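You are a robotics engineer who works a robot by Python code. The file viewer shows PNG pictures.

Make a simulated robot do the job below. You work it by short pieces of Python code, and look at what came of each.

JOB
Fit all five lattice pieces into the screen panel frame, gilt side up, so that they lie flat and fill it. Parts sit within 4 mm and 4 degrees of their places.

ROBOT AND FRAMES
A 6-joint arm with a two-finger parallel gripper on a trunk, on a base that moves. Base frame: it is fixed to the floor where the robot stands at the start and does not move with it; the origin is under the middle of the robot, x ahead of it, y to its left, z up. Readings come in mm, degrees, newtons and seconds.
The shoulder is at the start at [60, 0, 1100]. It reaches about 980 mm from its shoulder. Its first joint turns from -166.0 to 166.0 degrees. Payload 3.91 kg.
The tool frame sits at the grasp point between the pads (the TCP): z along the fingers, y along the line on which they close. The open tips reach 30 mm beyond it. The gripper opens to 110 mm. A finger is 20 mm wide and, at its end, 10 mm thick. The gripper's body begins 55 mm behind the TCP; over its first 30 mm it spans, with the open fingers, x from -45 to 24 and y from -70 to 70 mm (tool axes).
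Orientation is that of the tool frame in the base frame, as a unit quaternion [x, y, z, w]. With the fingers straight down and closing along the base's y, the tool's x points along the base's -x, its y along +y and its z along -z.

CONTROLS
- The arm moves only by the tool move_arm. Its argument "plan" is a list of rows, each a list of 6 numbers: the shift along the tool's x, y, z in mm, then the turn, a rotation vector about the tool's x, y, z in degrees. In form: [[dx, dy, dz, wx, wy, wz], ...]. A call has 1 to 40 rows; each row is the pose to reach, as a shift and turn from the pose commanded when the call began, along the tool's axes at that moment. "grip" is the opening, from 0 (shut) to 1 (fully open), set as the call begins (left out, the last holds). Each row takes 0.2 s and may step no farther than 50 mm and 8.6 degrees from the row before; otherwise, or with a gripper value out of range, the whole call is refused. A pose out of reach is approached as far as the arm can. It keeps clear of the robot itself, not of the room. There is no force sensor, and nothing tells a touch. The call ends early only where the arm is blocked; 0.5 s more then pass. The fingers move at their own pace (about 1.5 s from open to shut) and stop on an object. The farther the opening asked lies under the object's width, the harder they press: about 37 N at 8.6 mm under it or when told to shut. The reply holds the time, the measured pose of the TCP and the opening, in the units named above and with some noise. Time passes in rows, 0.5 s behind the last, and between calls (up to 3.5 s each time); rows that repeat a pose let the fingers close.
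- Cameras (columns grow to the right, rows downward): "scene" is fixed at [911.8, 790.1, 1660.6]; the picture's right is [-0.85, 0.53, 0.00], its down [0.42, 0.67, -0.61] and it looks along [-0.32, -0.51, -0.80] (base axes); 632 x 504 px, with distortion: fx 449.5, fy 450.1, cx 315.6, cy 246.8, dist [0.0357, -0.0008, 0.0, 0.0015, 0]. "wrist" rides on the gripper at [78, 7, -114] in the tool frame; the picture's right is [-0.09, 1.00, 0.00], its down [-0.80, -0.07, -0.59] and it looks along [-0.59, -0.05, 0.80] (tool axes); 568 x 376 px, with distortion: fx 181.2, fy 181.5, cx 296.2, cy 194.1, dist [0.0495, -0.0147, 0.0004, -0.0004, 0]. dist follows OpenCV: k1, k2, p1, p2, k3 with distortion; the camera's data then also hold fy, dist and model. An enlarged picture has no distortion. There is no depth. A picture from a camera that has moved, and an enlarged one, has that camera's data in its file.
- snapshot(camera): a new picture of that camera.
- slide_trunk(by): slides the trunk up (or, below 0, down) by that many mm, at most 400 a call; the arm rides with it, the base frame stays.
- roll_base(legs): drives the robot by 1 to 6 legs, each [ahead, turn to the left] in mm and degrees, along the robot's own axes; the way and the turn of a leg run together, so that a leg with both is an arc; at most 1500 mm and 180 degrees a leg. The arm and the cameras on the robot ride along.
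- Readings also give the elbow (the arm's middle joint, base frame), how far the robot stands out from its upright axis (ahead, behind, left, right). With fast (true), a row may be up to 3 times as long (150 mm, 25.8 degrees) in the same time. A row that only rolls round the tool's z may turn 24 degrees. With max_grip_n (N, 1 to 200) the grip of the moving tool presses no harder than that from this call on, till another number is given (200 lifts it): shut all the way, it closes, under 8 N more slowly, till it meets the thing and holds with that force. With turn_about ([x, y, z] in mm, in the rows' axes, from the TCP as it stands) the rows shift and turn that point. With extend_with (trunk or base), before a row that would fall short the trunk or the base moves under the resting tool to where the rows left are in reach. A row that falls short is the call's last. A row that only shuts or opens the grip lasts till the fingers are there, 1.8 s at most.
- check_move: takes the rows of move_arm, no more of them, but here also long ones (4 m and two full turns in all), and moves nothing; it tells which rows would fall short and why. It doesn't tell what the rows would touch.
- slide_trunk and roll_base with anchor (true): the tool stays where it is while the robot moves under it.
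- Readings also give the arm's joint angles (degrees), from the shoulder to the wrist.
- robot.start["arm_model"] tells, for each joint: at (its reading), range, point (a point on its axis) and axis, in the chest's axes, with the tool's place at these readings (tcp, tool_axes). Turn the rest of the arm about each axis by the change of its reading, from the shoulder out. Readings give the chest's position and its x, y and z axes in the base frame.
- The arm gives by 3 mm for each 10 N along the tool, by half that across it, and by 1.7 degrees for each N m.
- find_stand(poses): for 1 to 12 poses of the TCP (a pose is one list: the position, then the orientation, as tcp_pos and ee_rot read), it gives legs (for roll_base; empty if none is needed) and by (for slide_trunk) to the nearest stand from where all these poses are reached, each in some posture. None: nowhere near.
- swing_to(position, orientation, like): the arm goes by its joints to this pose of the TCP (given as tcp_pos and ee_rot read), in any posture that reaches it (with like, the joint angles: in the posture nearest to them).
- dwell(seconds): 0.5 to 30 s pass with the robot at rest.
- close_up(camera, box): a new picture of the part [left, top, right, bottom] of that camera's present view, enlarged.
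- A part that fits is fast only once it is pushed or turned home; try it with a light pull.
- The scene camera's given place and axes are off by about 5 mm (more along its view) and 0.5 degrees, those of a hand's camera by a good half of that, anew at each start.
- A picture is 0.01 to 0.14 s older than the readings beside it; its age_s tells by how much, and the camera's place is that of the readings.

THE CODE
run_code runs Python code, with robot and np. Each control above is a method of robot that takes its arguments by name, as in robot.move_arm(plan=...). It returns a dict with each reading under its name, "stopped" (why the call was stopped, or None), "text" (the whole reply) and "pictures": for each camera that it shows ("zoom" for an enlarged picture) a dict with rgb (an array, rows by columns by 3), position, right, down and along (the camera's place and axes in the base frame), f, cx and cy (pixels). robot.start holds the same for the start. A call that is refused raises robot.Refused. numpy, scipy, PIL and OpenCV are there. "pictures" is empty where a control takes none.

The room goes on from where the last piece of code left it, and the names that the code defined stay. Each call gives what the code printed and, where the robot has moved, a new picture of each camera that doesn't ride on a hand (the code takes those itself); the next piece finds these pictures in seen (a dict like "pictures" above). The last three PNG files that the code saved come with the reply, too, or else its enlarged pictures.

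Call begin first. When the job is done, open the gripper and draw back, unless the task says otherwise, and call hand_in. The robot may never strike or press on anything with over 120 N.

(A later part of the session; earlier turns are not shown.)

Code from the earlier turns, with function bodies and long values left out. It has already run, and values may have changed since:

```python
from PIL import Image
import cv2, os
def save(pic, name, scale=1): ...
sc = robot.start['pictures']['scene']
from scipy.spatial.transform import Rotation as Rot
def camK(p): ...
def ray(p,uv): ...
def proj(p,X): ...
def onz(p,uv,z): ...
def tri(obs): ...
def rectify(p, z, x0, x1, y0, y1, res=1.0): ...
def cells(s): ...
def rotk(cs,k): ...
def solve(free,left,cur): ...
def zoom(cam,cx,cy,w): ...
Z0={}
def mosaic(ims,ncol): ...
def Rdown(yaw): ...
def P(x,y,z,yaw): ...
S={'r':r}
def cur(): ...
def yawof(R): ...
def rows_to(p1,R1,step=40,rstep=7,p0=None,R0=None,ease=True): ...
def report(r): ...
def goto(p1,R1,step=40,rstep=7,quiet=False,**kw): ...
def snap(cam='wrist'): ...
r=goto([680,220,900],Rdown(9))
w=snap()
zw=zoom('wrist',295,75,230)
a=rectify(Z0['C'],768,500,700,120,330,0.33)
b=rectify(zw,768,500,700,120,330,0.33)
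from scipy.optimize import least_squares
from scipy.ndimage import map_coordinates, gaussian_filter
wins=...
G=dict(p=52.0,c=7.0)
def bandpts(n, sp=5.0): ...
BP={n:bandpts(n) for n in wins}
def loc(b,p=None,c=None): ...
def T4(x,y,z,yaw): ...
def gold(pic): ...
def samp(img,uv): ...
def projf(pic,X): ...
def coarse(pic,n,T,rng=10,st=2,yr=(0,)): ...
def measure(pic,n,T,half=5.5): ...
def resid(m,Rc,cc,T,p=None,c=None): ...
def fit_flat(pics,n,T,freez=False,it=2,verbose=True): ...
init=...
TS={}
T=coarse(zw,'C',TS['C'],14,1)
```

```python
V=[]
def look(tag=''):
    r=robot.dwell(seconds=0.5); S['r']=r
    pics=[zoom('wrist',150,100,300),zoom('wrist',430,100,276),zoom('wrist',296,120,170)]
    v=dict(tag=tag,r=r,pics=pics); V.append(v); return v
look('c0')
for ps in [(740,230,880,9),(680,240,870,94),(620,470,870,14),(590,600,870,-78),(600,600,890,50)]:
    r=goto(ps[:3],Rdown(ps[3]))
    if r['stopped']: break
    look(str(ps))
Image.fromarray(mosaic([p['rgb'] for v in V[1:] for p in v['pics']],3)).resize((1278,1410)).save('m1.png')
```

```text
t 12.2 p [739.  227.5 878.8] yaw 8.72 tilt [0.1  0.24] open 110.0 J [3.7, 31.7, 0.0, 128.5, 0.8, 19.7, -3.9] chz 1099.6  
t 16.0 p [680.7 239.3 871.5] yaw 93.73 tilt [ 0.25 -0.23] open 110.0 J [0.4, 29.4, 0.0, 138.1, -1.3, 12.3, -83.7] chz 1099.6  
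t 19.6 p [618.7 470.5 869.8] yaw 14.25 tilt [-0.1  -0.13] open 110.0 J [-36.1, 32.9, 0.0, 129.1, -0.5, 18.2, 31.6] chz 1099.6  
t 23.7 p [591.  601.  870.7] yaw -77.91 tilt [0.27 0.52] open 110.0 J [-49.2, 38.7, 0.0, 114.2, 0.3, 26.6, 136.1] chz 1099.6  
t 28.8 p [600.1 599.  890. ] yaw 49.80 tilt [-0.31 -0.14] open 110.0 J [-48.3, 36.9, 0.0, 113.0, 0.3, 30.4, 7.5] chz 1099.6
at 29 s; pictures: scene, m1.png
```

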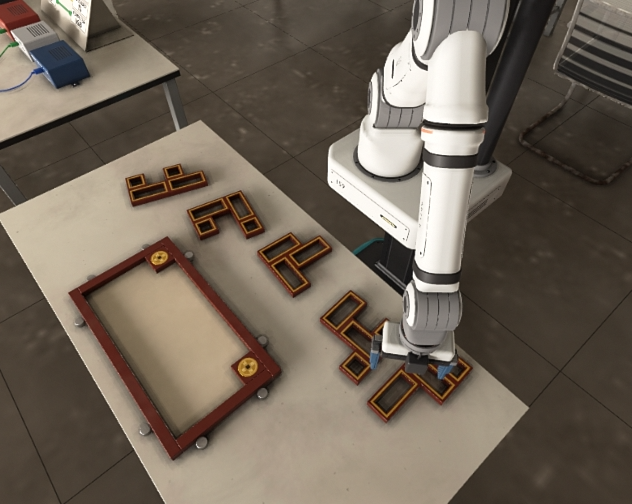

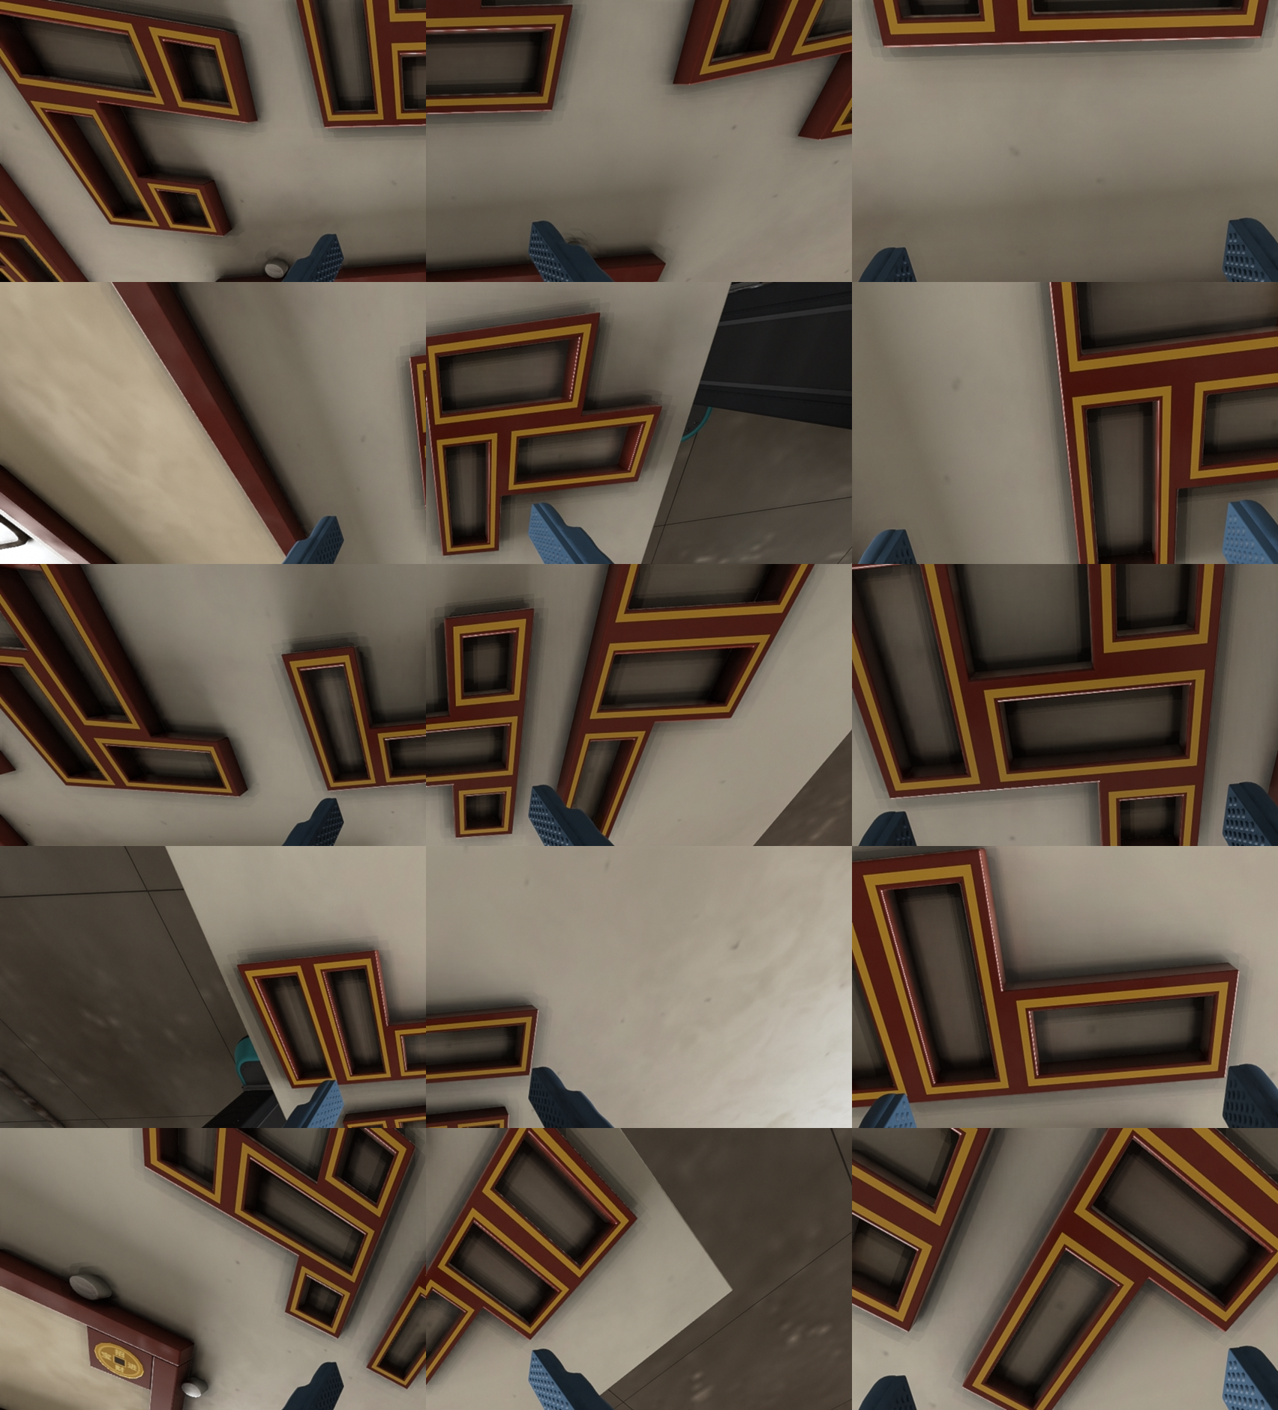

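```python
n0=len(V)
for ps in [(680,350,920,0),(690,-10,870,-94),(720,0,880,0),(800,-190,870,-99),(800,-150,900,-10),(850,60,900,8.4),(1010,90,870,8.4),(1000,250,880,8.4),(990,400,870,8.4),(850,400,870,8.4),(900,250,960,8.4)]:
    r=goto(ps[:3],Rdown(ps[3]))
    if r['stopped']: break
    look(str(ps))
Image.fromarray(mosaic([p['rgb'] for v in V[n0+5:] for p in v['pics']],3)).resize((1278,1692)).save('m1.png')
```

```text
t 31.7 p [679.9 350.2 920.6] yaw 0.46 tilt [-0.12  0.34] open 110.0 J [-16.0, 23.9, 0.0, 132.6, 0.9, 23.5, 24.1] chz 1099.6  
t 35.8 p [689.5  -9.7 872.6] yaw -94.05 tilt [ 0.08 -0.08] open 110.0 J [38.5, 32.8, 0.0, 128.6, 0.0, 18.5, 64.8] chz 1099.6  
t 39.8 p [ 7.187e+02 -1.000e-01  8.806e+02] yaw -0.23 tilt [0.11 0.11] open 110.0 J [35.5, 33.3, 0.0, 124.7, 0.3, 21.9, -26.3] chz 1099.6  
t 44.0 p [ 801.7 -190.2  871. ] yaw -98.92 tilt [-0.01 -0.16] open 110.0 J [48.4, 49.2, 0.0, 90.3, -0.1, 40.4, 59.8] chz 1099.6  
t 47.8 p [ 798.7 -149.8  899.7] yaw -10.10 tilt [-0.02 -0.23] open 110.0 J [45.3, 43.6, 0.0, 96.3, -0.4, 40.0, -25.7] chz 1099.6  
t 50.5 p [848.3  61.6 901.4] yaw 8.49 tilt [ 0.01 -0.11] open 110.0 J [23.1, 39.1, 0.0, 105.7, -0.2, 35.2, -22.2] chz 1099.6  
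t 52.8 p [1010.3   89.8  869.7] yaw 8.38 tilt [-0.02  0.23] open 110.0 J [17.7, 59.5, 0.0, 68.2, 0.4, 52.4, -17.1] chz 1099.6  
t 55.1 p [1000.3  249.   880.2] yaw 8.38 tilt [ 0.01 -0.11] open 110.0 J [4.0, 56.4, 0.0, 72.9, -0.1, 50.6, -3.1] chz 1099.6  
t 57.1 p [990.7 400.2 868.9] yaw 8.38 tilt [ 0.01 -0.11] open 110.0 J [-8.8, 60.3, 0.0, 66.3, -0.1, 53.4, 9.7] chz 1099.7  
t 59.4 p [848.2 399.8 870. ] yaw 8.38 tilt [0. 0.] open 110.0 J [-13.3, 45.0, 0.0, 100.1, 0.0, 34.9, 14.2] chz 1099.7  
t 61.8 p [900.9 248.3 961.1] yaw 8.38 tilt [0. 0.] open 110.0 J [2.9, 37.3, 0.0, 96.5, 0.0, 46.2, -2.2] chz 1099.6
at 62 s; pictures: scene, m1.png
```

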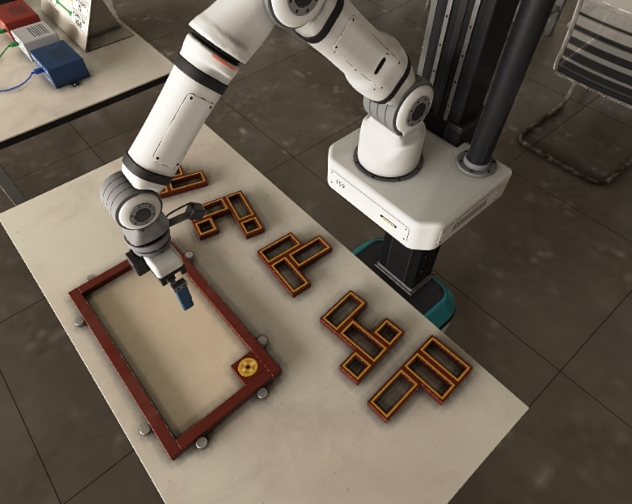

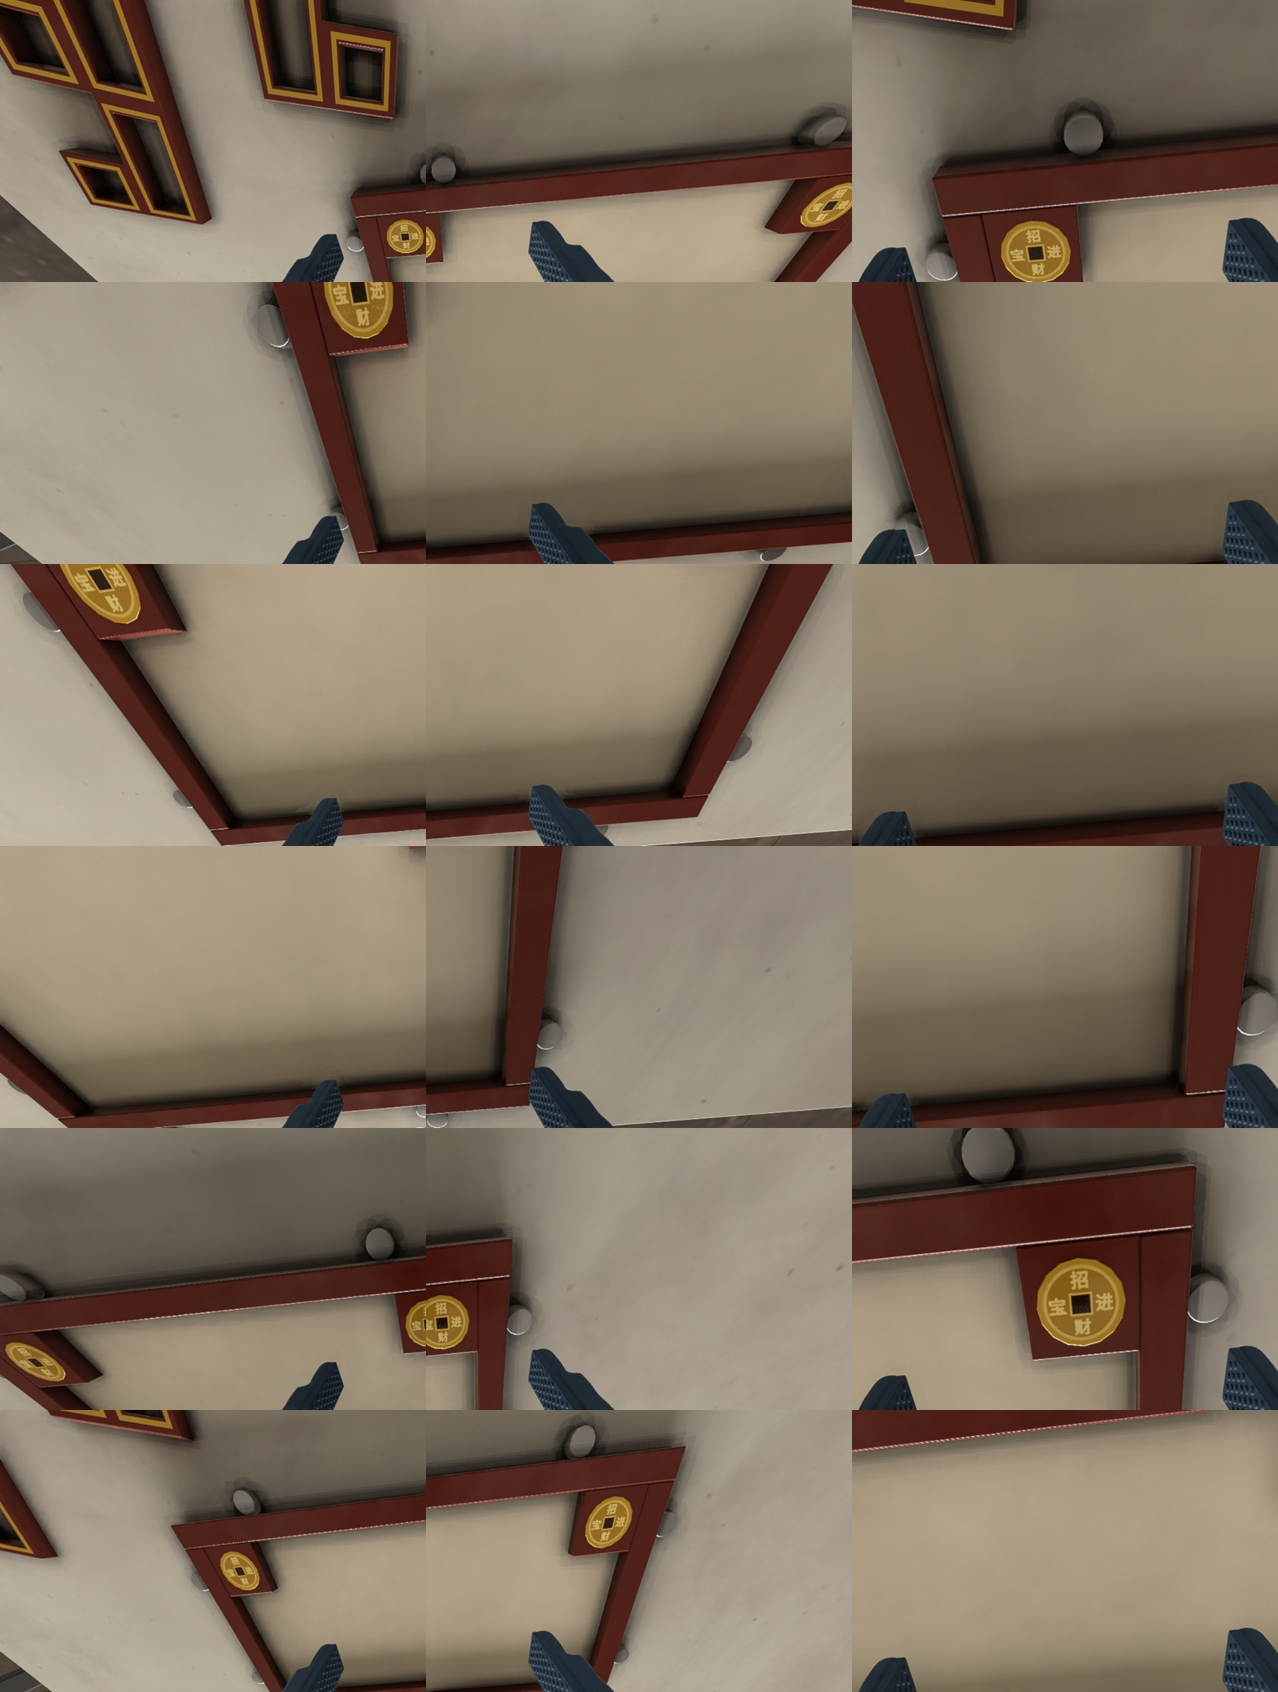

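```python
np.set_printoptions(suppress=True,linewidth=160)
def coarse_multi(pics,n,T,rng=12,st=1.5):
    R,t=T; W=R.apply(loc(BP[n]))+t
    ds=np.array([[a,b,0] for a in np.arange(-rng,rng+.1,st) for b in np.arange(-rng,rng+.1,st)])
    s=0
    for pic in pics:
        v=samp(gold(pic),projf(pic,(W[None]+ds[:,None]).reshape(-1,3))).reshape(len(ds),-1)
        s=s+np.nan_to_num(np.clip(v-25,0,None)).sum(1)
    k=np.argmax(s); return (R,t+ds[k]),s[k]
TW={n:(TS[n][0],TS[n][1]+np.array([6,3,4.])) for n in TS}
MS=[]
for i,v in enumerate(V):
    for n in 'ABCDE':
        cen=TW[n][0].apply(loc(BP[n]).mean(0))+TW[n][1]
        if np.linalg.norm((cen-v['pics'][0]['position'])[:2])>330: continue
        T,s=coarse_multi(v['pics'],n,TW[n],10,1.25)
        if s<1500: continue
        try:
            T=fit_flat(v['pics'],n,T,True,2,False)
        except Exception as e: continue
        ms=[(measure(p,n,T),p) for p in v['pics']]; ms=[(m,p) for m,p in ms if m]
        cnt=sum(len(m['b']) for m,p in ms)
        if cnt<40: continue
        print(i,n,cnt,T[1].round(1),T[0].as_euler('zyx',degrees=True)[0].round(2))
        for m,p in ms: MS.append((i,m,camK(p)))
MSs=[(measure(Z0[n],n,TS[n]),camK(Z0[n])) for n in 'ABCDE']
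```

```text
0 B 136 [791.9  88.2 775.1] -3.7
0 C 210 [674.3 305.8 773.7] 4.99
0 D 96 [667.7 552.2 770.8] 14.09
1 B 123 [790.7  88.3 775.3] -3.75
1 C 105 [673.  305.9 773.8] 4.99
2 C 205 [673.4 306.1 774.9] 4.91
3 C 112 [671.4 308.8 776.8] 4.94
3 D 244 [665.4 552.3 773.7] 14.24
3 E 99 [650.9 692.2 772.5] 11.93
4 E 234 [652.  693.2 774.2] 12.0
5 D 129 [666.5 552.5 776. ] 14.25
5 E 217 [652.2 691.9 775. ] 11.9
6 C 152 [672.5 306.5 775.4] 4.91
6 D 124 [666.1 551.8 772.5] 14.21
7 B 235 [790.8  87.3 773.8] -3.59
8 A 68 [ 896.4 -165.7  775.4] -8.87
8 B 232 [792.1  87.3 773. ] -3.6
8 C 50 [674.1 304.7 772.8] 5.03
9 A 232 [ 895.9 -166.2  773.8] -8.83
10 A 211 [ 896.5 -167.6  773.6] -9.07
10 B 63 [792.2  86.9 772.8] -3.74
11 A 104 [ 894.6 -166.7  776.4] -9.04
11 B 49 [790.3  87.1 775.5] -3.7
at 62 s; pictures: none, as the robot has not moved
```

```python
names='ABCDE'; vids=sorted({i for i,m,k in MS})
def corr(k,e):
    # e: rotvec (deg) and shift (mm) in camera axes
    return Rot.from_rotvec(np.radians(e[:3])).as_matrix().T@k[2], k[3]+e[3:6]@k[2]
def unpack(x):
    d=dict(w=x[:6],s=x[6:12],p=x[12],c=x[13],z=x[14],tl=x[15:17])
    d['T']={}
    for j,n in enumerate(names):
        a=x[17+3*j:20+3*j]; Rt=Rot.from_rotvec(np.radians([d['tl'][0],d['tl'][1],0]))
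        R,t=T4(a[0]-700,a[1]-250,0,a[2]); d['T'][n]=(Rt*R,Rt.apply(t)+[700,250,d['z']])
    d['v']={i:x[32+6*j:38+6*j] for j,i in enumerate(vids)}
    return d
def fun(x,sr=0.04,st=0.15):
    d=unpack(x); out=[]
    for i,m,k in MS:
        Rc,cc=corr(k,d['w']+d['v'][i]); out.append(resid(m,Rc,cc,d['T'][m['n']],d['p'],d['c'])/0.3)
    for m,k in MSs:
        Rc,cc=corr(k,d['s']); out.append(resid(m,Rc,cc,d['T'][m['n']],d['p'],d['c'])/0.3)
    pr=np.r_[d['w']/[.3,.3,.3,3,3,3],d['s']/[.5,.5,.5,5,5,10],d['tl']/0.1,np.concatenate([d['v'][i]/[sr,sr,sr,st,st,st] for i in vids])]
    return np.r_[np.concatenate(out),pr]
x0=np.r_[np.zeros(12),52,7,774,0,0,np.concatenate([np.r_[TW[n][1][:2],TW[n][0].as_euler('zyx',degrees=True)[0]] for n in names]),np.zeros(6*len(vids))]
o=least_squares(fun,x0,loss='soft_l1',x_scale='jac'); CAL=unpack(o.x)
for k in ['w','s','p','c','z','tl']: print(k,np.round(CAL[k],3))
for n in names: print(n,CAL['T'][n][1].round(2),CAL['T'][n][0].as_euler('zyx',degrees=True).round(2))
for i in vids: print(i,CAL['v'][i].round(3))
nn=sum(len(m['b']) for i,m,k in MS); ns=sum(len(m['b']) for m,k in MSs)
print('rms',np.sqrt(np.mean(o.fun[:nn]**2))*.3,np.sqrt(np.mean(o.fun[nn:nn+ns]**2))*.3)
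print(np.sqrt(np.diag(np.linalg.inv(o.jac.T@o.jac)))[:17].round(3))
```

```text
w [ 0.004  0.298  0.177 -1.253  0.668 -0.709]
s [ 0.221 -0.257 -0.246 -0.758  4.578  4.346]
p 51.981
c 6.742
z 774.172
tl [0.024 0.021]
A [ 896.08 -167.52  773.92] [-8.98  0.02  0.02]
B [791.3   87.39 774.07] [-3.69  0.02  0.02]
C [673.51 305.93 774.21] [4.93 0.02 0.02]
D [666.22 552.24 774.31] [14.25  0.02  0.02]
E [651.37 692.16 774.38] [11.89  0.02  0.02]
0 [ 0.047  0.001  0.01   0.044 -0.33  -1.141]
1 [-0.038 -0.017  0.022 -0.026  0.371  0.086]
2 [ 0.033 -0.022 -0.1   -0.178 -0.713  0.635]
3 [-0.008  0.005  0.006 -0.341  0.589  0.078]
4 [-0.038 -0.061 -0.019 -0.481  0.296 -0.078]
5 [ 0.016  0.057 -0.018  0.138 -0.948  0.524]
6 [-0.043  0.047 -0.048  0.01   0.346 -0.16 ]
7 [ 0.064  0.     0.031  0.093 -0.408 -0.104]
8 [ 0.045 -0.043  0.072  0.072 -0.342 -1.15 ]
9 [-0.069  0.01   0.033  0.069  0.191  0.303]
10 [ 0.047 -0.009 -0.08  -0.088 -0.12  -0.721]
11 [-0.131  0.05   0.024  0.298  0.27   0.367]
rms 0.04563920474651931 0.03059332241112368
[0.043 0.034 0.034 0.158 1.764 2.379 0.043 0.036 0.035 0.714 1.942 2.355 0.022 0.007 2.965 0.024 0.039]
at 62 s; pictures: none, as the robot has not moved
```

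```python
G.update(p=52.0,c=6.745)
def fix(pic,e):
    Rc,cc=corr(camK(pic),e); q=dict(pic); q.update(right=Rc[0],down=Rc[1],along=Rc[2],position=cc); return q
def W(pic): return fix(pic,CAL['w'])
def Sx(pic): return fix(pic,CAL['s'])
def rect_local(pic,T,z,X0,X1,Y0,Y1,res):
    R,t=T; xs=np.arange(X1,X0,-res); ys=np.arange(Y1,Y0,-res)
    Xg,Yg=np.meshgrid(xs,ys,indexing='ij')
    Pp=R.apply(np.stack([Xg.ravel(),Yg.ravel(),np.full(Xg.size,z)],1))+t
    uv=projf(pic,Pp).astype(np.float32)
    return cv2.remap(np.asarray(pic['rgb']).astype(np.uint8),uv[:,0].reshape(Xg.shape),uv[:,1].reshape(Xg.shape),cv2.INTER_CUBIC)
def coin(pic,guess):
    im=np.asarray(pic['rgb']).astype(float); g=gaussian_filter(im[...,1]-im[...,2],0.7)
    m=(g>42).astype(np.uint8)
    cs,_=cv2.findContours(m,cv2.RETR_EXTERNAL,cv2.CHAIN_APPROX_NONE)
    u=proj(pic,guess)[0]; best=None
    for c in cs:
        if cv2.pointPolygonTest(c,(float(u[0]),float(u[1])),False)>0: best=c
    if best is None: return None
    c=best[:,0].astype(float)
    if c.min()<2 or c[:,0].max()>im.shape[1]-3 or c[:,1].max()>im.shape[0]-3: return None
    X=onz(pic,c,guess[2]); A=np.c_[2*X[:,:2],np.ones(len(X))]; s=np.linalg.lstsq(A,(X[:,:2]**2).sum(1),rcond=None)[0]
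    rr=np.hypot(*(X[:,:2]-s[:2]).T)
    return proj(pic,[s[0],s[1],guess[2]])[0],s[:2],rr.mean(),rr.std()
for g_,sn in [([840,404,777],'F4'),([896,43,777],'F1')]:
    obs=[]
    for tag,p in [('s',Sx(Z0[sn]))]+[(i,W(p)) for i,v in enumerate(V) for p in v['pics']]:
        if projf(p,g_)[0,0]<0: continue
        c=coin(p,np.array(g_,float))
        if c and c[3]<0.6: print(tag,c[1].round(2),round(c[2],2),round(c[3],2)); obs.append((p,c[0]))
    print(tri(obs))
```

```text
s [837.92 406.75] 19.73 0.15
5 [841.45 405.81] 19.64 0.33
15 [840.12 407.26] 19.85 0.2
16 [839.1  409.34] 19.93 0.23
(array([838.66375006, 407.50312933, 779.61463756]), [array([-1.9, -0.2]), array([0. , 0.6]), array([ 1.3, -1.7]), array([-0.4, -0.6])])
s [894.61  46.96] 19.73 0.18
7 [895.72  47.14] 19.82 0.24
10 [896.37  48.  ] 19.86 0.23
11 [894.52  46.98] 19.89 0.26
15 [896.74  44.18] 19.59 0.35
16 [895.85  46.97] 19.92 0.26
(array([895.11406754,  47.24946625, 777.9601922 ]), [array([-1.6, -0.4]), array([ 0.8, -0.2]), array([ 0.1, -0.7]), array([0.3, 1.2]), array([ 0.9, -1.2]), array([-0.7, -0.7])])
at 62 s; pictures: none, as the robot has not moved
```

```python
zf=778.6
c1=onz(Sx(Z0['F4']),coin(Sx(Z0['F4']),np.array([838,407,zf]))[0],zf)[0]
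c2=onz(Sx(Z0['F1']),coin(Sx(Z0['F1']),np.array([895,47,zf]))[0],zf)[0]
d=c1-c2; yw=np.degrees(np.arctan2(-d[0],d[1])); print(c1,c2,np.linalg.norm(d),yw)
Rf=Rot.from_euler('z',yw,degrees=True); TF=(Rf,(c1+c2)/2-Rf.apply([-182,-208,0])); print(TF[1])
def gridimg(pic,T,z,X0,X1,Y0,Y1,res):
    im=rect_local(pic,T,z,X0,X1,Y0,Y1,res).copy()
    im=np.clip((im/255.)**0.7*255,0,255).astype(np.uint8)
    for r_ in range(5):
        v=int(round((X1+r_*52)/res))
        if 0<=v<im.shape[0]: im[v,::4]=(0,255,255)
    for c_ in range(9):
        u=int(round((Y1+c_*52)/res))
        if 0<=u<im.shape[1]: im[::4,u]=(0,255,255)
    return im
ims=[gridimg(Sx(Z0['F3']),TF,0,-70,35,-90,35,0.2),gridimg(Sx(Z0['F2']),TF,0,-70,35,-451,-326,0.2),gridimg(Sx(Z0['F4']),TF,0,-243,-138,-90,35,0.2),gridimg(Sx(Z0['F1']),TF,0,-243,-138,-451,-326,0.2)]
Image.fromarray(mosaic(ims,2)).save('m1.png')
ims=[gridimg(W(V[14]['pics'][2]),TF,0,-70,35,-90,35,0.2),gridimg(W(V[12]['pics'][0]),TF,0,-70,35,-451,-326,0.2),gridimg(W(V[15]['pics'][2]),TF,0,-243,-138,-90,35,0.2),gridimg(W(V[11]['pics'][2]),TF,0,-243,-138,-451,-326,0.2)]
Image.fromarray(mosaic(ims,2)).save('m2.png')
```

```text
[838.05912972 407.45179142 778.6       ] [894.63927505  48.31706852 778.6       ] 363.564384997801 8.953115857027523
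[1013.76146704  461.67413084  778.6       ]
at 62 s; pictures: m1.png, m2.png
```

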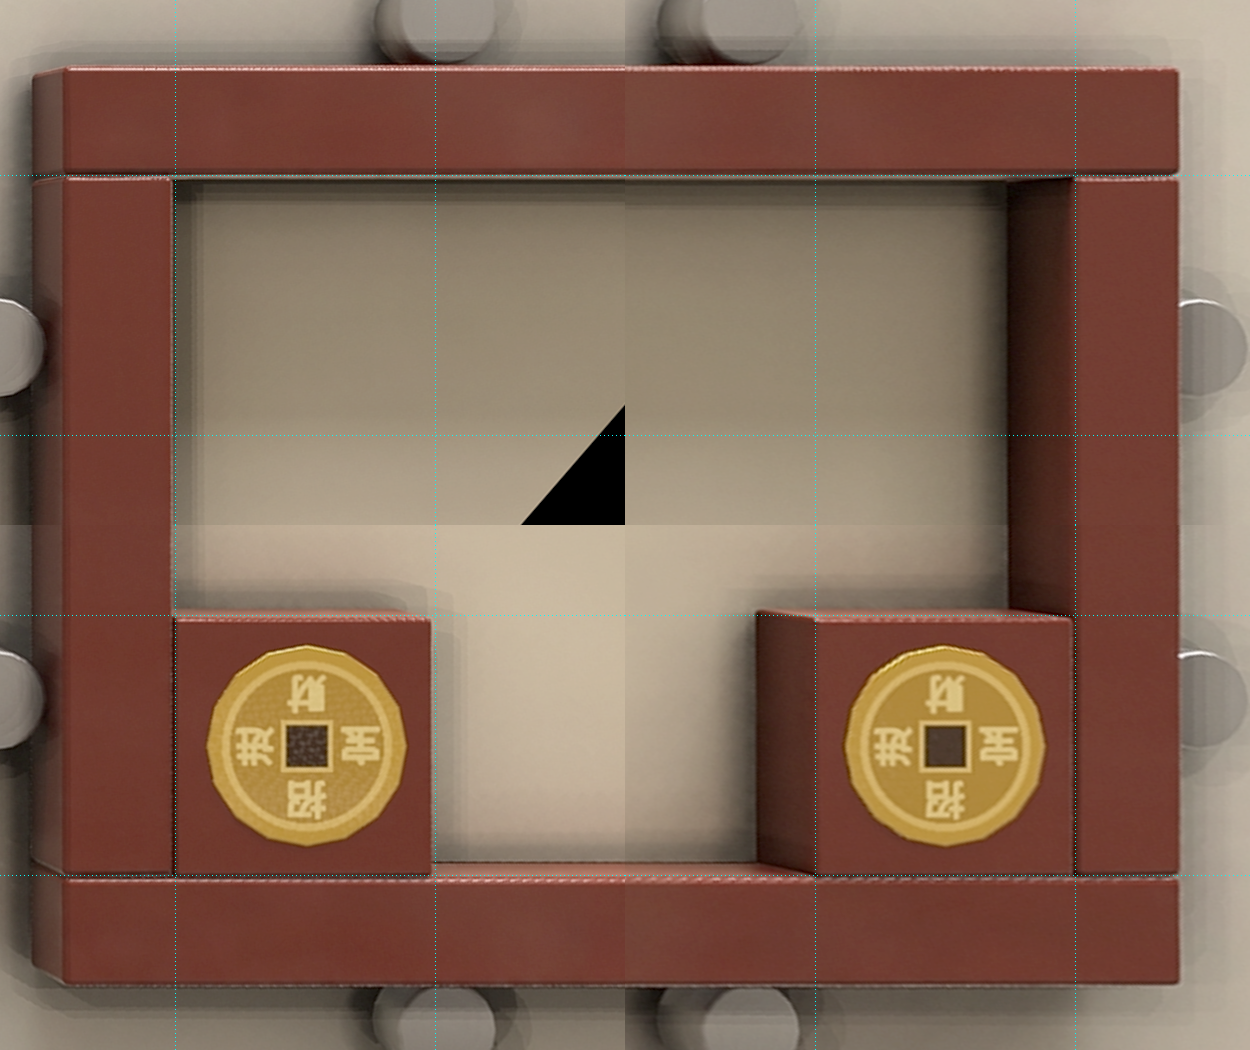

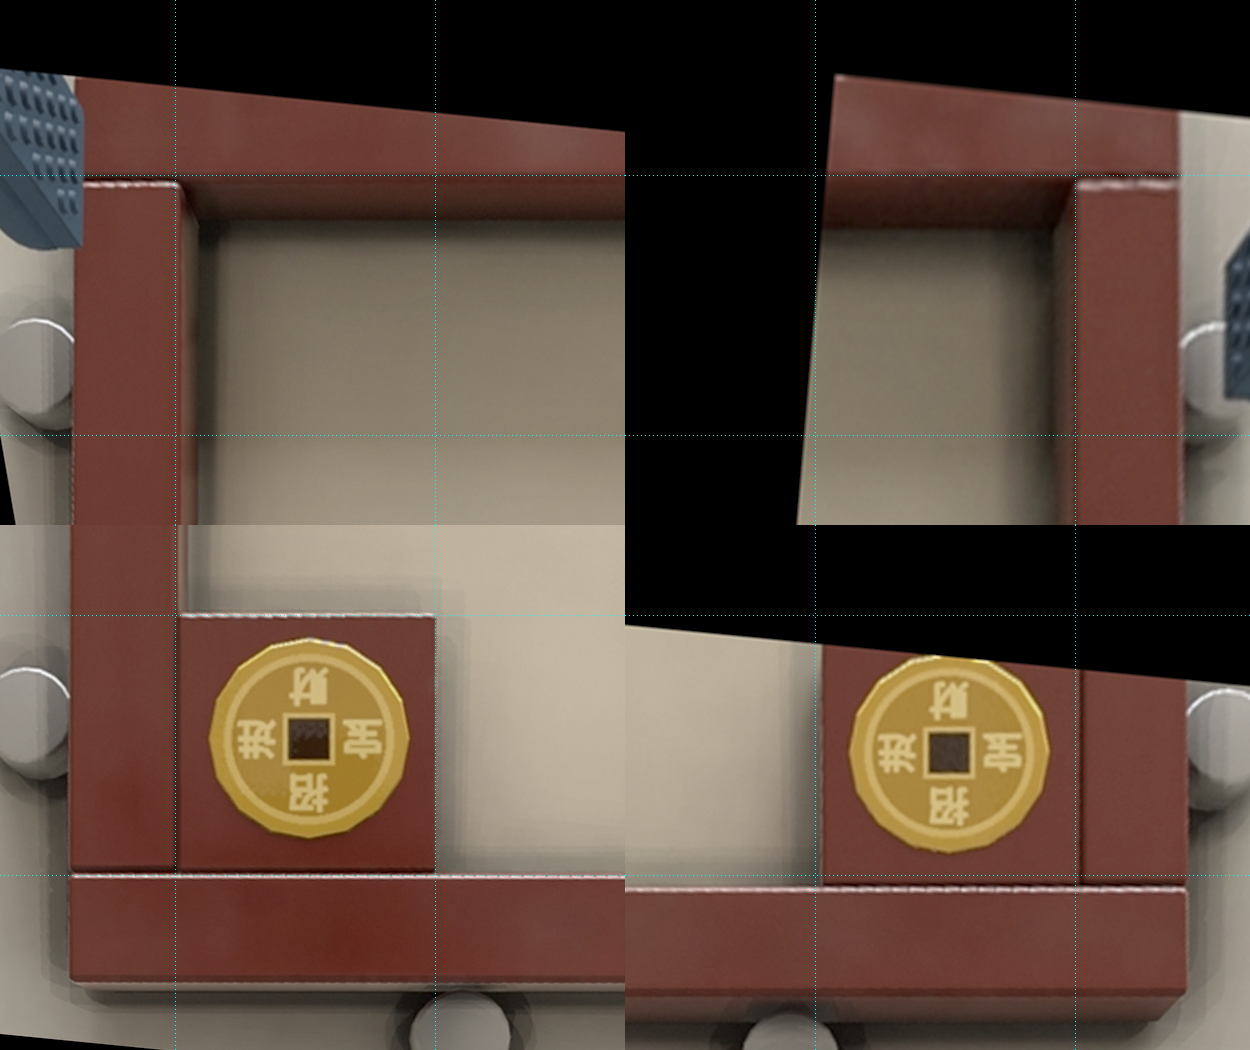

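```python
TP=CAL['T']
ims=[gridimg(Sx(Z0['E']),TP['E'],0,-120,12,-125,-30,0.15),gridimg(W(V[2]['pics'][2]),TP['C'],0,-120,12,-170,-75,0.15)]
Image.fromarray(mosaic(ims,2)).save('m1.png')
# side elevation of piece A's long wall (Y=0 side), from the scene zoom, and frame walls
def elev(pic,T,p0,p1,z0,z1,res):
    R,t=T; p0=np.array(p0,float); p1=np.array(p1,float); L=np.linalg.norm(p1-p0)
    s=np.arange(0,L,res)/L; zs=np.arange(z1,z0,-res)
    X=np.zeros((len(zs),len(s),3)); X[...,:2]=p0+s[:,None]*(p1-p0); X[...,2]=zs[:,None]
    uv=projf(pic,R.apply(X.reshape(-1,3))+t).astype(np.float32)
    im=cv2.remap(np.asarray(pic['rgb']).astype(np.uint8),uv[:,0].reshape(X.shape[:2]),uv[:,1].reshape(X.shape[:2]),cv2.INTER_CUBIC)
    im=np.clip((im/255.)**0.6*255,0,255).astype(np.uint8)
    for z in range(int(z1//5*5),int(z0),-5):
        v=int(round((z1-z)/res))
        if 0<=v<im.shape[0]: im[v,::(3 if z==0 else 10)]=(0,255,255)
    return im
ims=[elev(Sx(Z0['A']),TP['A'],(10,-.8),(-110,-.8),-32,7,0.12),elev(W(V[0]['pics'][0]),TP['B'],(-90,-.8),(-170,-.8),-32,7,0.12),elev(Sx(Z0['F1']),TF,(-130,-364),(-230,-364),-32,7,0.12),elev(Sx(Z0['F4']),TF,(-130,21.3),(-240,21.3),-32,7,0.12)]
Image.fromarray(mosaic(ims,1)).save('m2.png')
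```

```text
at 62 s; pictures: m1.png, m2.png
```

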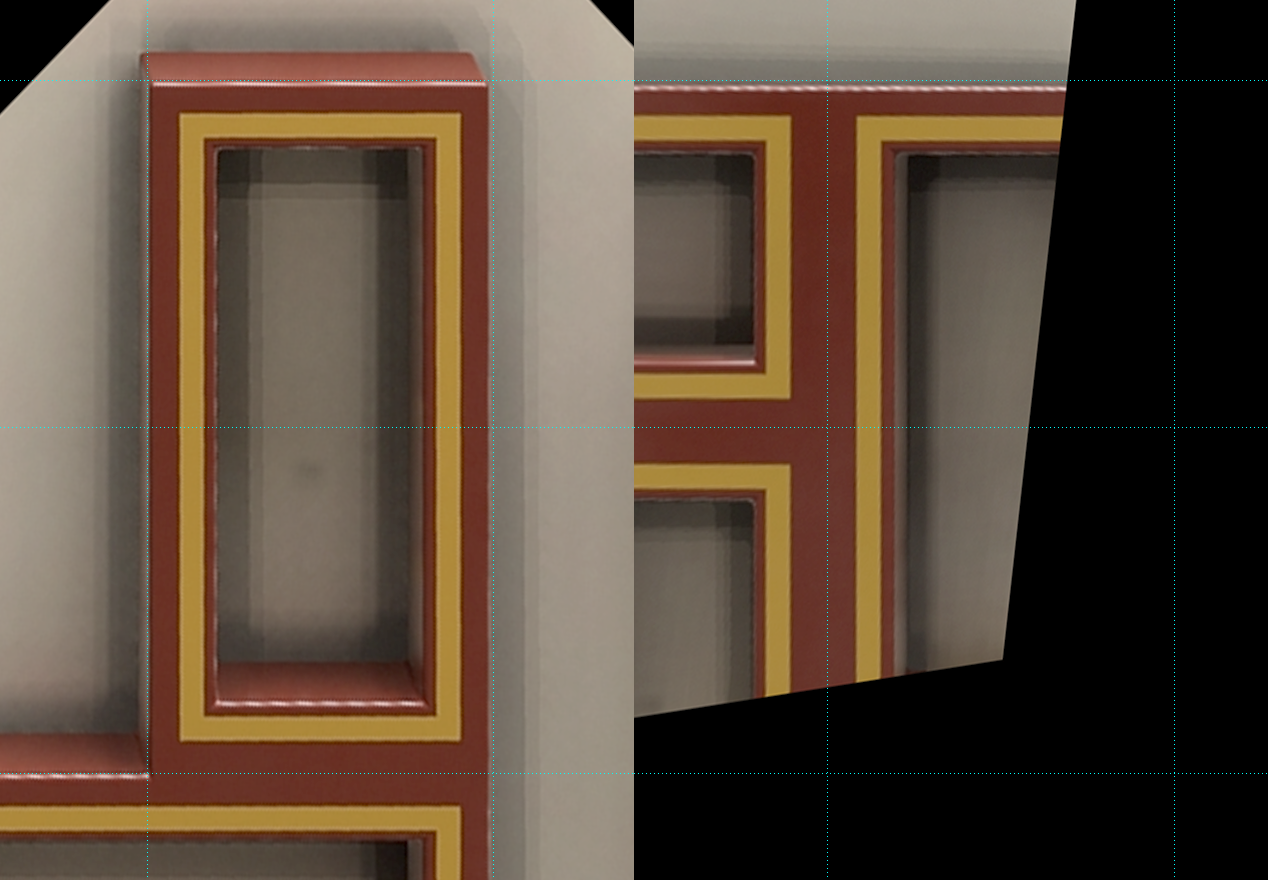

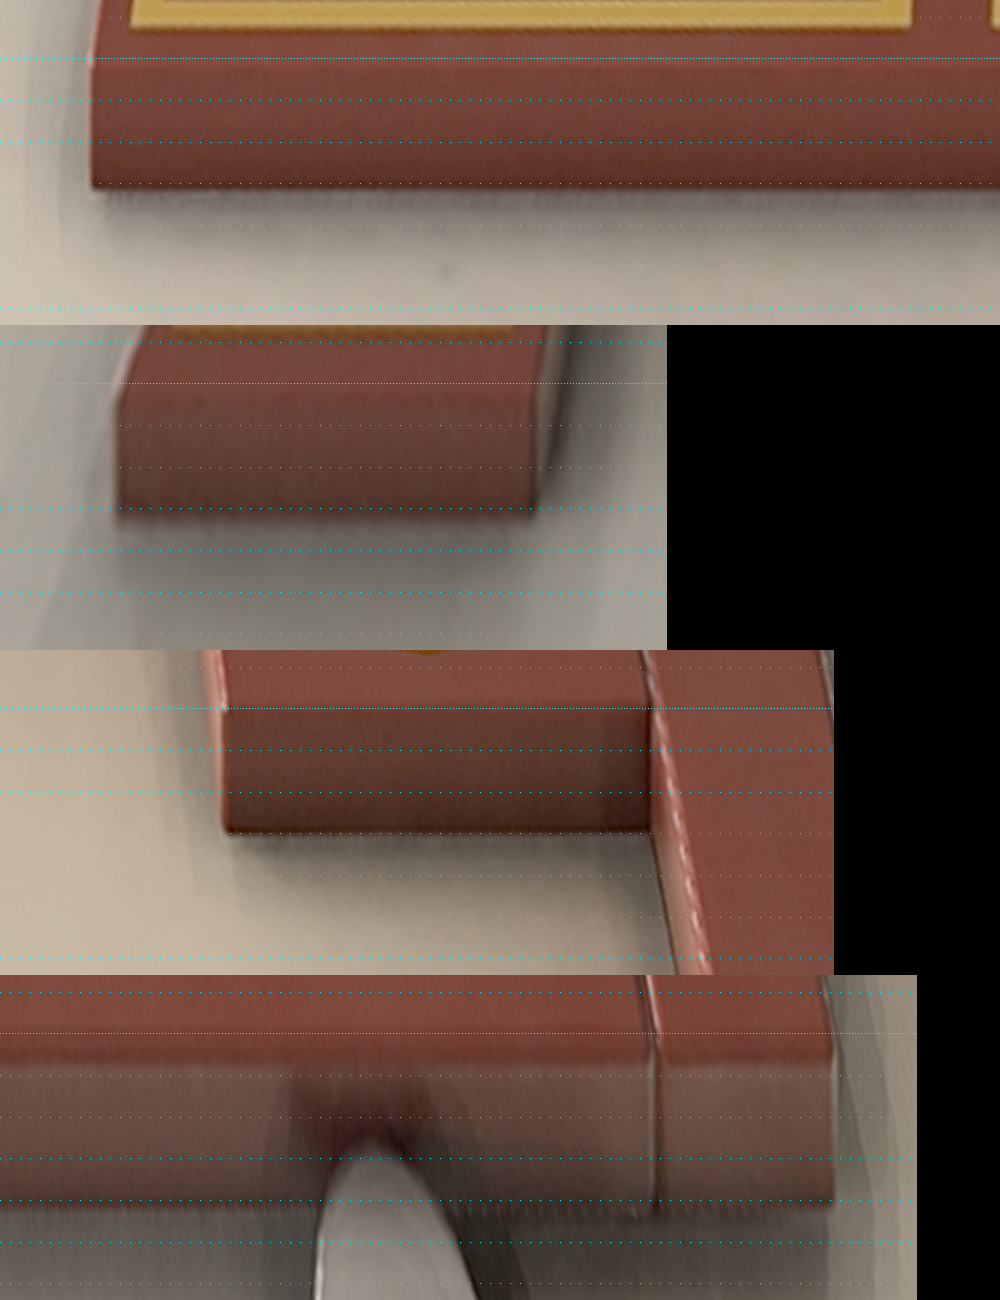

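```python
f110=[zoom('wrist',225,182,96),zoom('wrist',372,172,96)]
r=robot.move_arm(plan=[[0]*6],grip=40/110); S['r']=r; report(r)
r=robot.dwell(seconds=0.5); S['r']=r; report(r)
f40=[zoom('wrist',270,180,96),zoom('wrist',325,178,96)]
Image.fromarray(mosaic([p['rgb'] for p in f110+f40],2)).save('m1.png')
p,R=cur(); u=proj(Sx(sc),p)[0]; fs=zoom('scene',u[0],u[1],106); save(fs,'m2.png',2)
```

```text
t 63.4 p [901.1 250.9 960.9] yaw 8.38 tilt [0. 0.] open 39.8 J [2.9, 37.4, 0.0, 96.3, 0.0, 46.3, -2.1] chz 1099.6  
t 63.9 p [901.  250.9 960.9] yaw 8.38 tilt [0. 0.] open 39.8 J [2.9, 37.4, 0.0, 96.3, 0.0, 46.3, -2.1] chz 1099.6
at 64 s; pictures: scene, m1.png, m2.png
```

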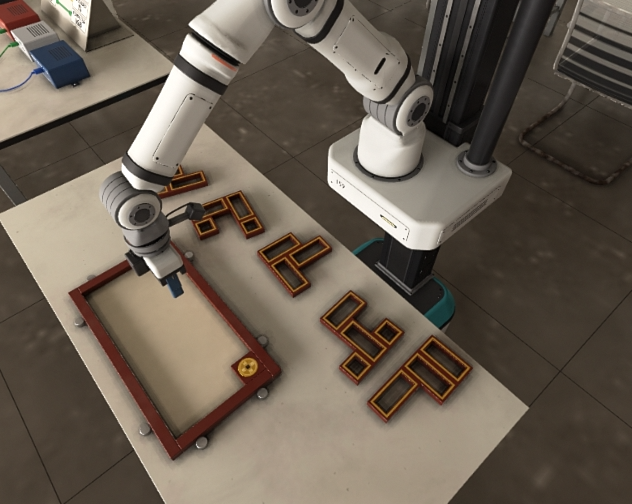

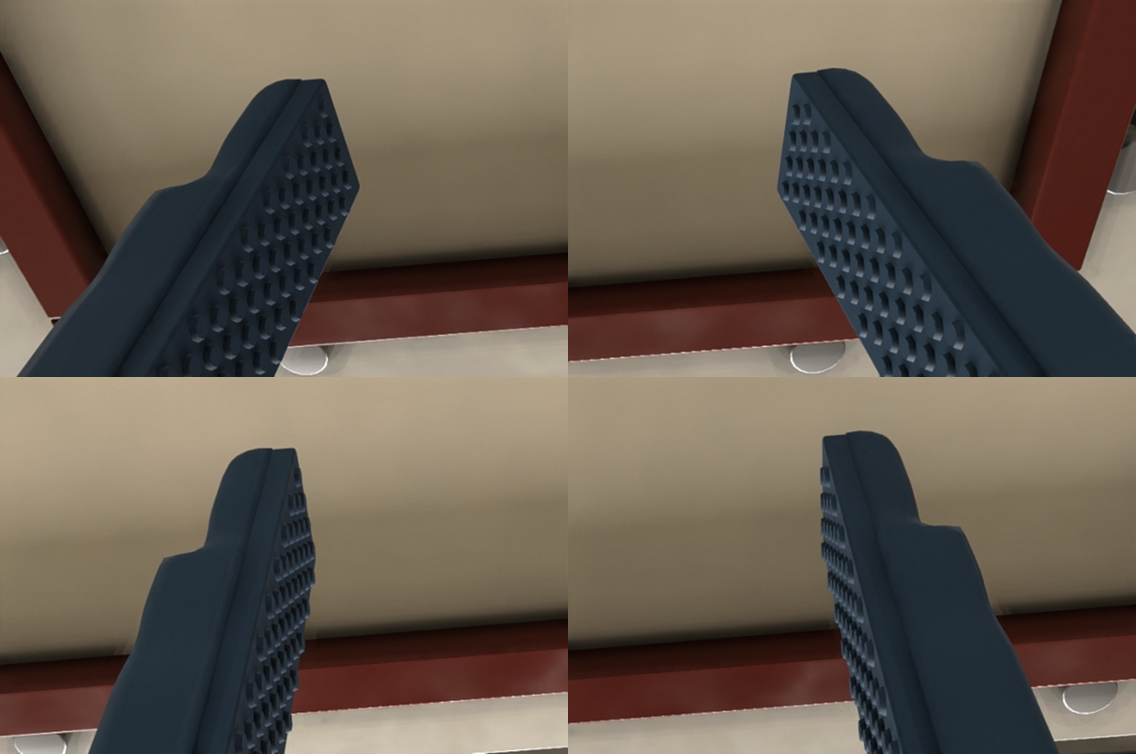

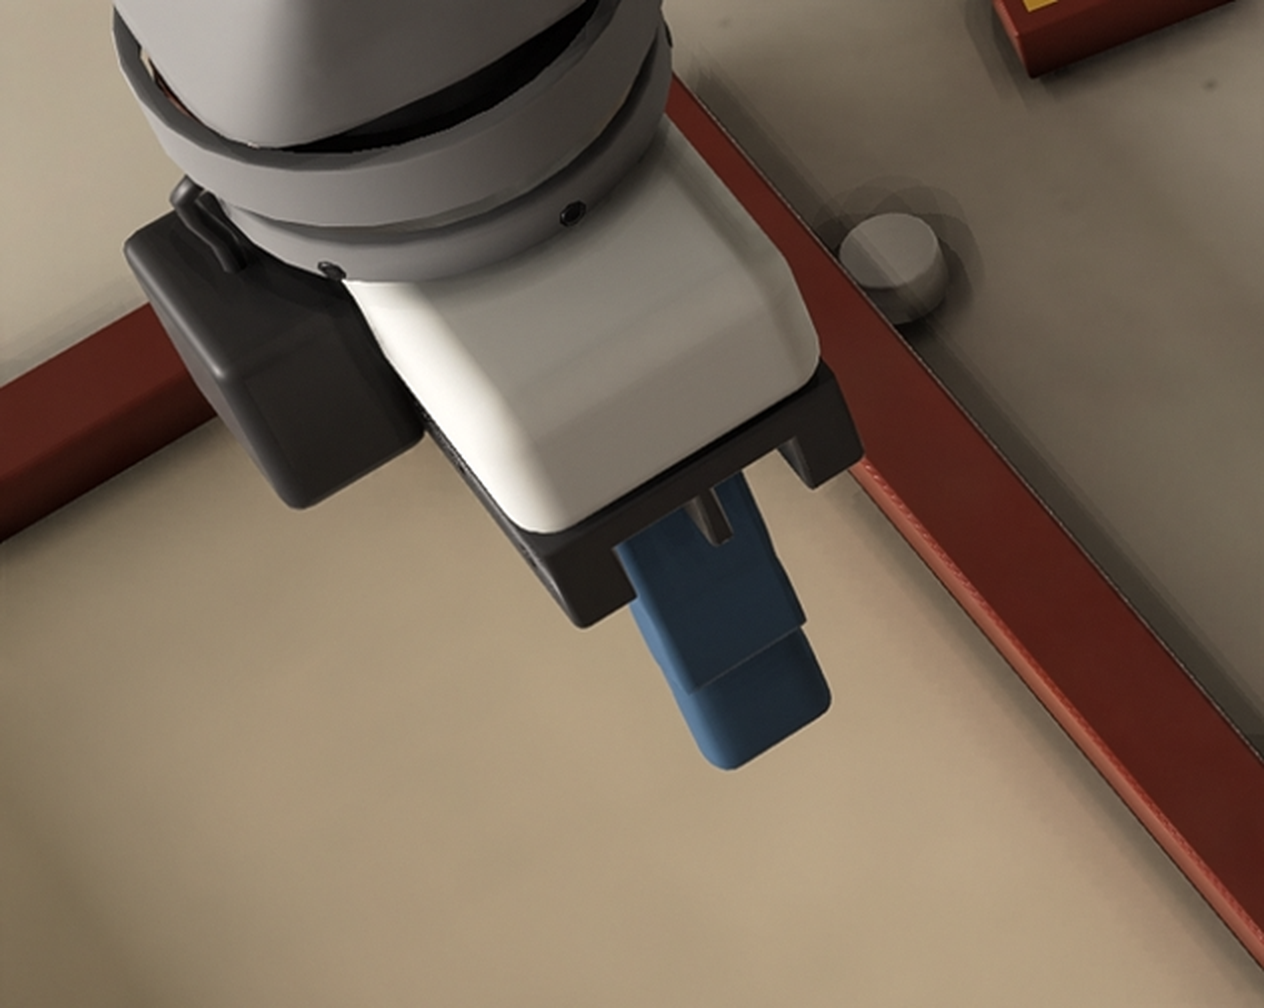

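```python
for v in V: print(v['tag'],v['r']['tcp_pos'],v['r']['ee_rot'],v['r']['chest position'],v['r']['chest axes'][0],v['pics'][0]['position'],v['pics'][2]['position'])
print(f110[0]['position'],f40[0]['position'])
print(S['r']['text'])
# camera mount from the readings
ms=[]
for v in V:
    R=Rot.from_quat(v['r']['ee_rot']); k=camK(v['pics'][0])
    ms.append(np.r_[R.inv().apply(k[3]-v['r']['tcp_pos']),(R.inv()*Rot.from_matrix(k[2].T)).as_rotvec()])
ms=np.array(ms); print(ms.mean(0),ms.std(0))
MT=ms.mean(0)[:3]; MR=Rot.from_rotvec(ms.mean(0)[3:])
def toolpose(pic):   # from an uncorrected wrist picture
    k=camK(pic); R=Rot.from_matrix(k[2].T)*MR.inv(); return R,k[3]-R.apply(MT)
def intool(pic):
    q=dict(pic); M=MR.as_matrix().T; q.update(right=M[0],down=M[1],along=M[2],position=MT); return W(q)
def shifted(p,dy):
    q=dict(p); q['position']=p['position']+np.array([0,dy,0]); return q
d=(110-39.8)/2
print(tri([(intool(f110[0]),np.array([325,79.5])),(shifted(intool(f40[0]),-d),np.array([295,448-376.]))]))
print(tri([(intool(f110[1]),np.array([793-568,74.])),(shifted(intool(f40[1]),d),np.array([823-568,436-376.]))]))
print(tri([(intool(f110[0]),np.array([360,187.])),(shifted(intool(f110[1]),-110),np.array([778-568,188.]))]))
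print(tri([(intool(f110[0]),np.array([325,79.5])),(shifted(intool(f110[1]),-110),np.array([793-568,74.]))]))
```

```text
c0 [680.6, 222.7, 898.7] [-0.081, 0.997, -0.001, -0.001] [279.0, 178.2, 1099.6] [0.9871, 0.1602, -0.0001] [ 602.8  216.9 1010.9] [ 602.8  216.9 1010.9]
(740, 230, 880, 9) [738.7, 228.0, 878.8] [-0.076, 0.997, 0.002, 0.001] [279.0, 178.2, 1099.6] [0.9871, 0.1602, -0.0001] [660.1 223.4 992. ] [660.1 223.4 992. ]
(680, 240, 870, 94) [680.8, 239.1, 871.4] [0.73, -0.684, 0.002, 0.001] [279.0, 178.2, 1099.6] [0.9871, 0.1603, -0.0001] [677.5 163.2 985.8] [677.5 163.2 985.8]
(620, 470, 870, 14) [618.9, 470.3, 869.8] [-0.124, 0.992, -0.002, 0.0] [279.0, 178.3, 1099.6] [0.9871, 0.1604, -0.0001] [540.  459.8 982.5] [540.  459.8 982.5]
(590, 600, 870, -78) [591.1, 601.0, 870.8] [0.629, 0.778, 0.005, -0.001] [278.9, 178.3, 1099.6] [0.987, 0.1605, -0.0001] [580.9 678.1 984.4] [580.9 678.1 984.4]
(600, 600, 890, 50) [600.0, 599.2, 890.1] [-0.42, 0.908, 0.0, -0.003] [278.9, 178.3, 1099.6] [0.987, 0.1606, -0.0001] [ 544.4  545.8 1005.2] [ 544.4  545.8 1005.2]
(680, 350, 920, 0) [680.1, 350.3, 920.3] [-0.004, 1.0, 0.002, -0.002] [279.0, 178.3, 1099.6] [0.987, 0.1606, -0.0001] [ 602.2  357.  1033.4] [ 602.2  357.  1033.4]
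(690, -10, 870, -94) [689.7, -10.2, 872.3] [0.731, 0.682, 0.0, 0.001] [279.0, 178.2, 1099.6] [0.987, 0.1607, -0.0001] [700.7  68.3 984.6] [700.7  68.3 984.6]
(720, 0, 880, 0) [718.6, -0.2, 880.5] [0.002, 1.0, 0.001, 0.001] [279.0, 178.2, 1099.6] [0.987, 0.1607, -0.0001] [641.9   7.9 991.1] [641.9   7.9 991.1]
(800, -190, 870, -99) [801.7, -189.8, 870.9] [0.76, 0.65, 0.0, 0.001] [279.0, 178.2, 1099.6] [0.987, 0.1607, -0.0001] [ 819.2 -111.5  982.9] [ 819.2 -111.5  982.9]
(800, -150, 900, -10) [799.0, -150.1, 899.6] [0.089, 0.996, -0.002, 0.0] [279.0, 178.1, 1099.6] [0.987, 0.1607, -0.0002] [ 723.9 -127.2 1011.6] [ 723.9 -127.2 1011.6]
(850, 60, 900, 8.4) [848.6, 61.6, 901.0] [-0.074, 0.997, -0.001, 0.0] [279.1, 178.2, 1099.6] [0.987, 0.1607, -0.0002] [ 769.5   57.2 1012.9] [ 769.5   57.2 1012.9]
(1010, 90, 870, 8.4) [1010.3, 89.7, 869.8] [-0.073, 0.997, 0.002, 0.0] [279.1, 178.2, 1099.6] [0.987, 0.1607, -0.0003] [931.2  85.5 981.4] [931.2  85.5 981.4]
(1000, 250, 880, 8.4) [1000.7, 249.2, 879.7] [-0.073, 0.997, 0.0, 0.0] [279.2, 178.3, 1099.6] [0.987, 0.1607, -0.0003] [921.1 245.3 991.5] [921.1 245.3 991.5]
(990, 400, 870, 8.4) [990.7, 400.0, 868.7] [-0.073, 0.997, 0.0, 0.0] [279.1, 178.3, 1099.6] [0.987, 0.1607, -0.0003] [911.4 395.7 981.5] [911.4 395.7 981.5]
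(850, 400, 870, 8.4) [848.3, 399.9, 869.7] [-0.073, 0.997, 0.0, 0.0] [279.0, 178.3, 1099.6] [0.987, 0.1607, -0.0002] [770.8 396.4 982.7] [770.8 396.4 982.7]
(900, 250, 960, 8.4) [900.9, 248.2, 961.2] [-0.073, 0.997, 0.0, 0.0] [279.0, 178.2, 1099.6] [0.987, 0.1607, -0.0002] [ 823.1  247.5 1074.8] [ 823.1  247.5 1074.8]
[ 823.1  247.5 1074.8] [ 822.5  247.1 1074.3]
t: 63.9
tcp_pos: [901.0, 250.9, 960.9]
ee_rot: [-0.073, 0.997, 0.0, 0.0]
opening: 39.8
joint angles: [2.9, 37.4, 0.0, 96.3, 0.0, 46.3, -2.1]
elbow: [609.4, 219.9, 1395.6]
trunk travel left (down, up): [-525.0, 85.0]
robot x, y, heading: [282.2, 178.1, 9.1]
stands out: [674.0, 260.0, 263.0, 263.0]
chest position: [279.1, 178.2, 1099.6]
chest axes: [[0.987, 0.1607, -0.0002], [-0.1607, 0.987, 0.0], [0.0002, 0.0001, 1.0]]
[  78.17146467    7.66469219 -112.61971445   -0.48179755   -0.5269303     1.59688596] [1.03242165 1.17296325 0.93517387 0.00116424 0.0011365  0.00083539]
(array([  9.17296455, -55.15202448,  32.35435097]), [array([0. , 0.1]), array([-0. , -0.1])])
(array([ 9.53412037, 56.78376822, 31.80452448]), [array([0. , 0.3]), array([-0. , -0.3])])
(array([ -8.16649103, -53.95003798,  29.55789614]), [array([-0.1, -1.1]), array([0.1, 1.2])])
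(array([ 10.55243329, -53.9773685 ,  29.59909039]), [array([-0.1, -0.4]), array([0. , 0.4])])
at 64 s; pictures: none, as the robot has not moved
```

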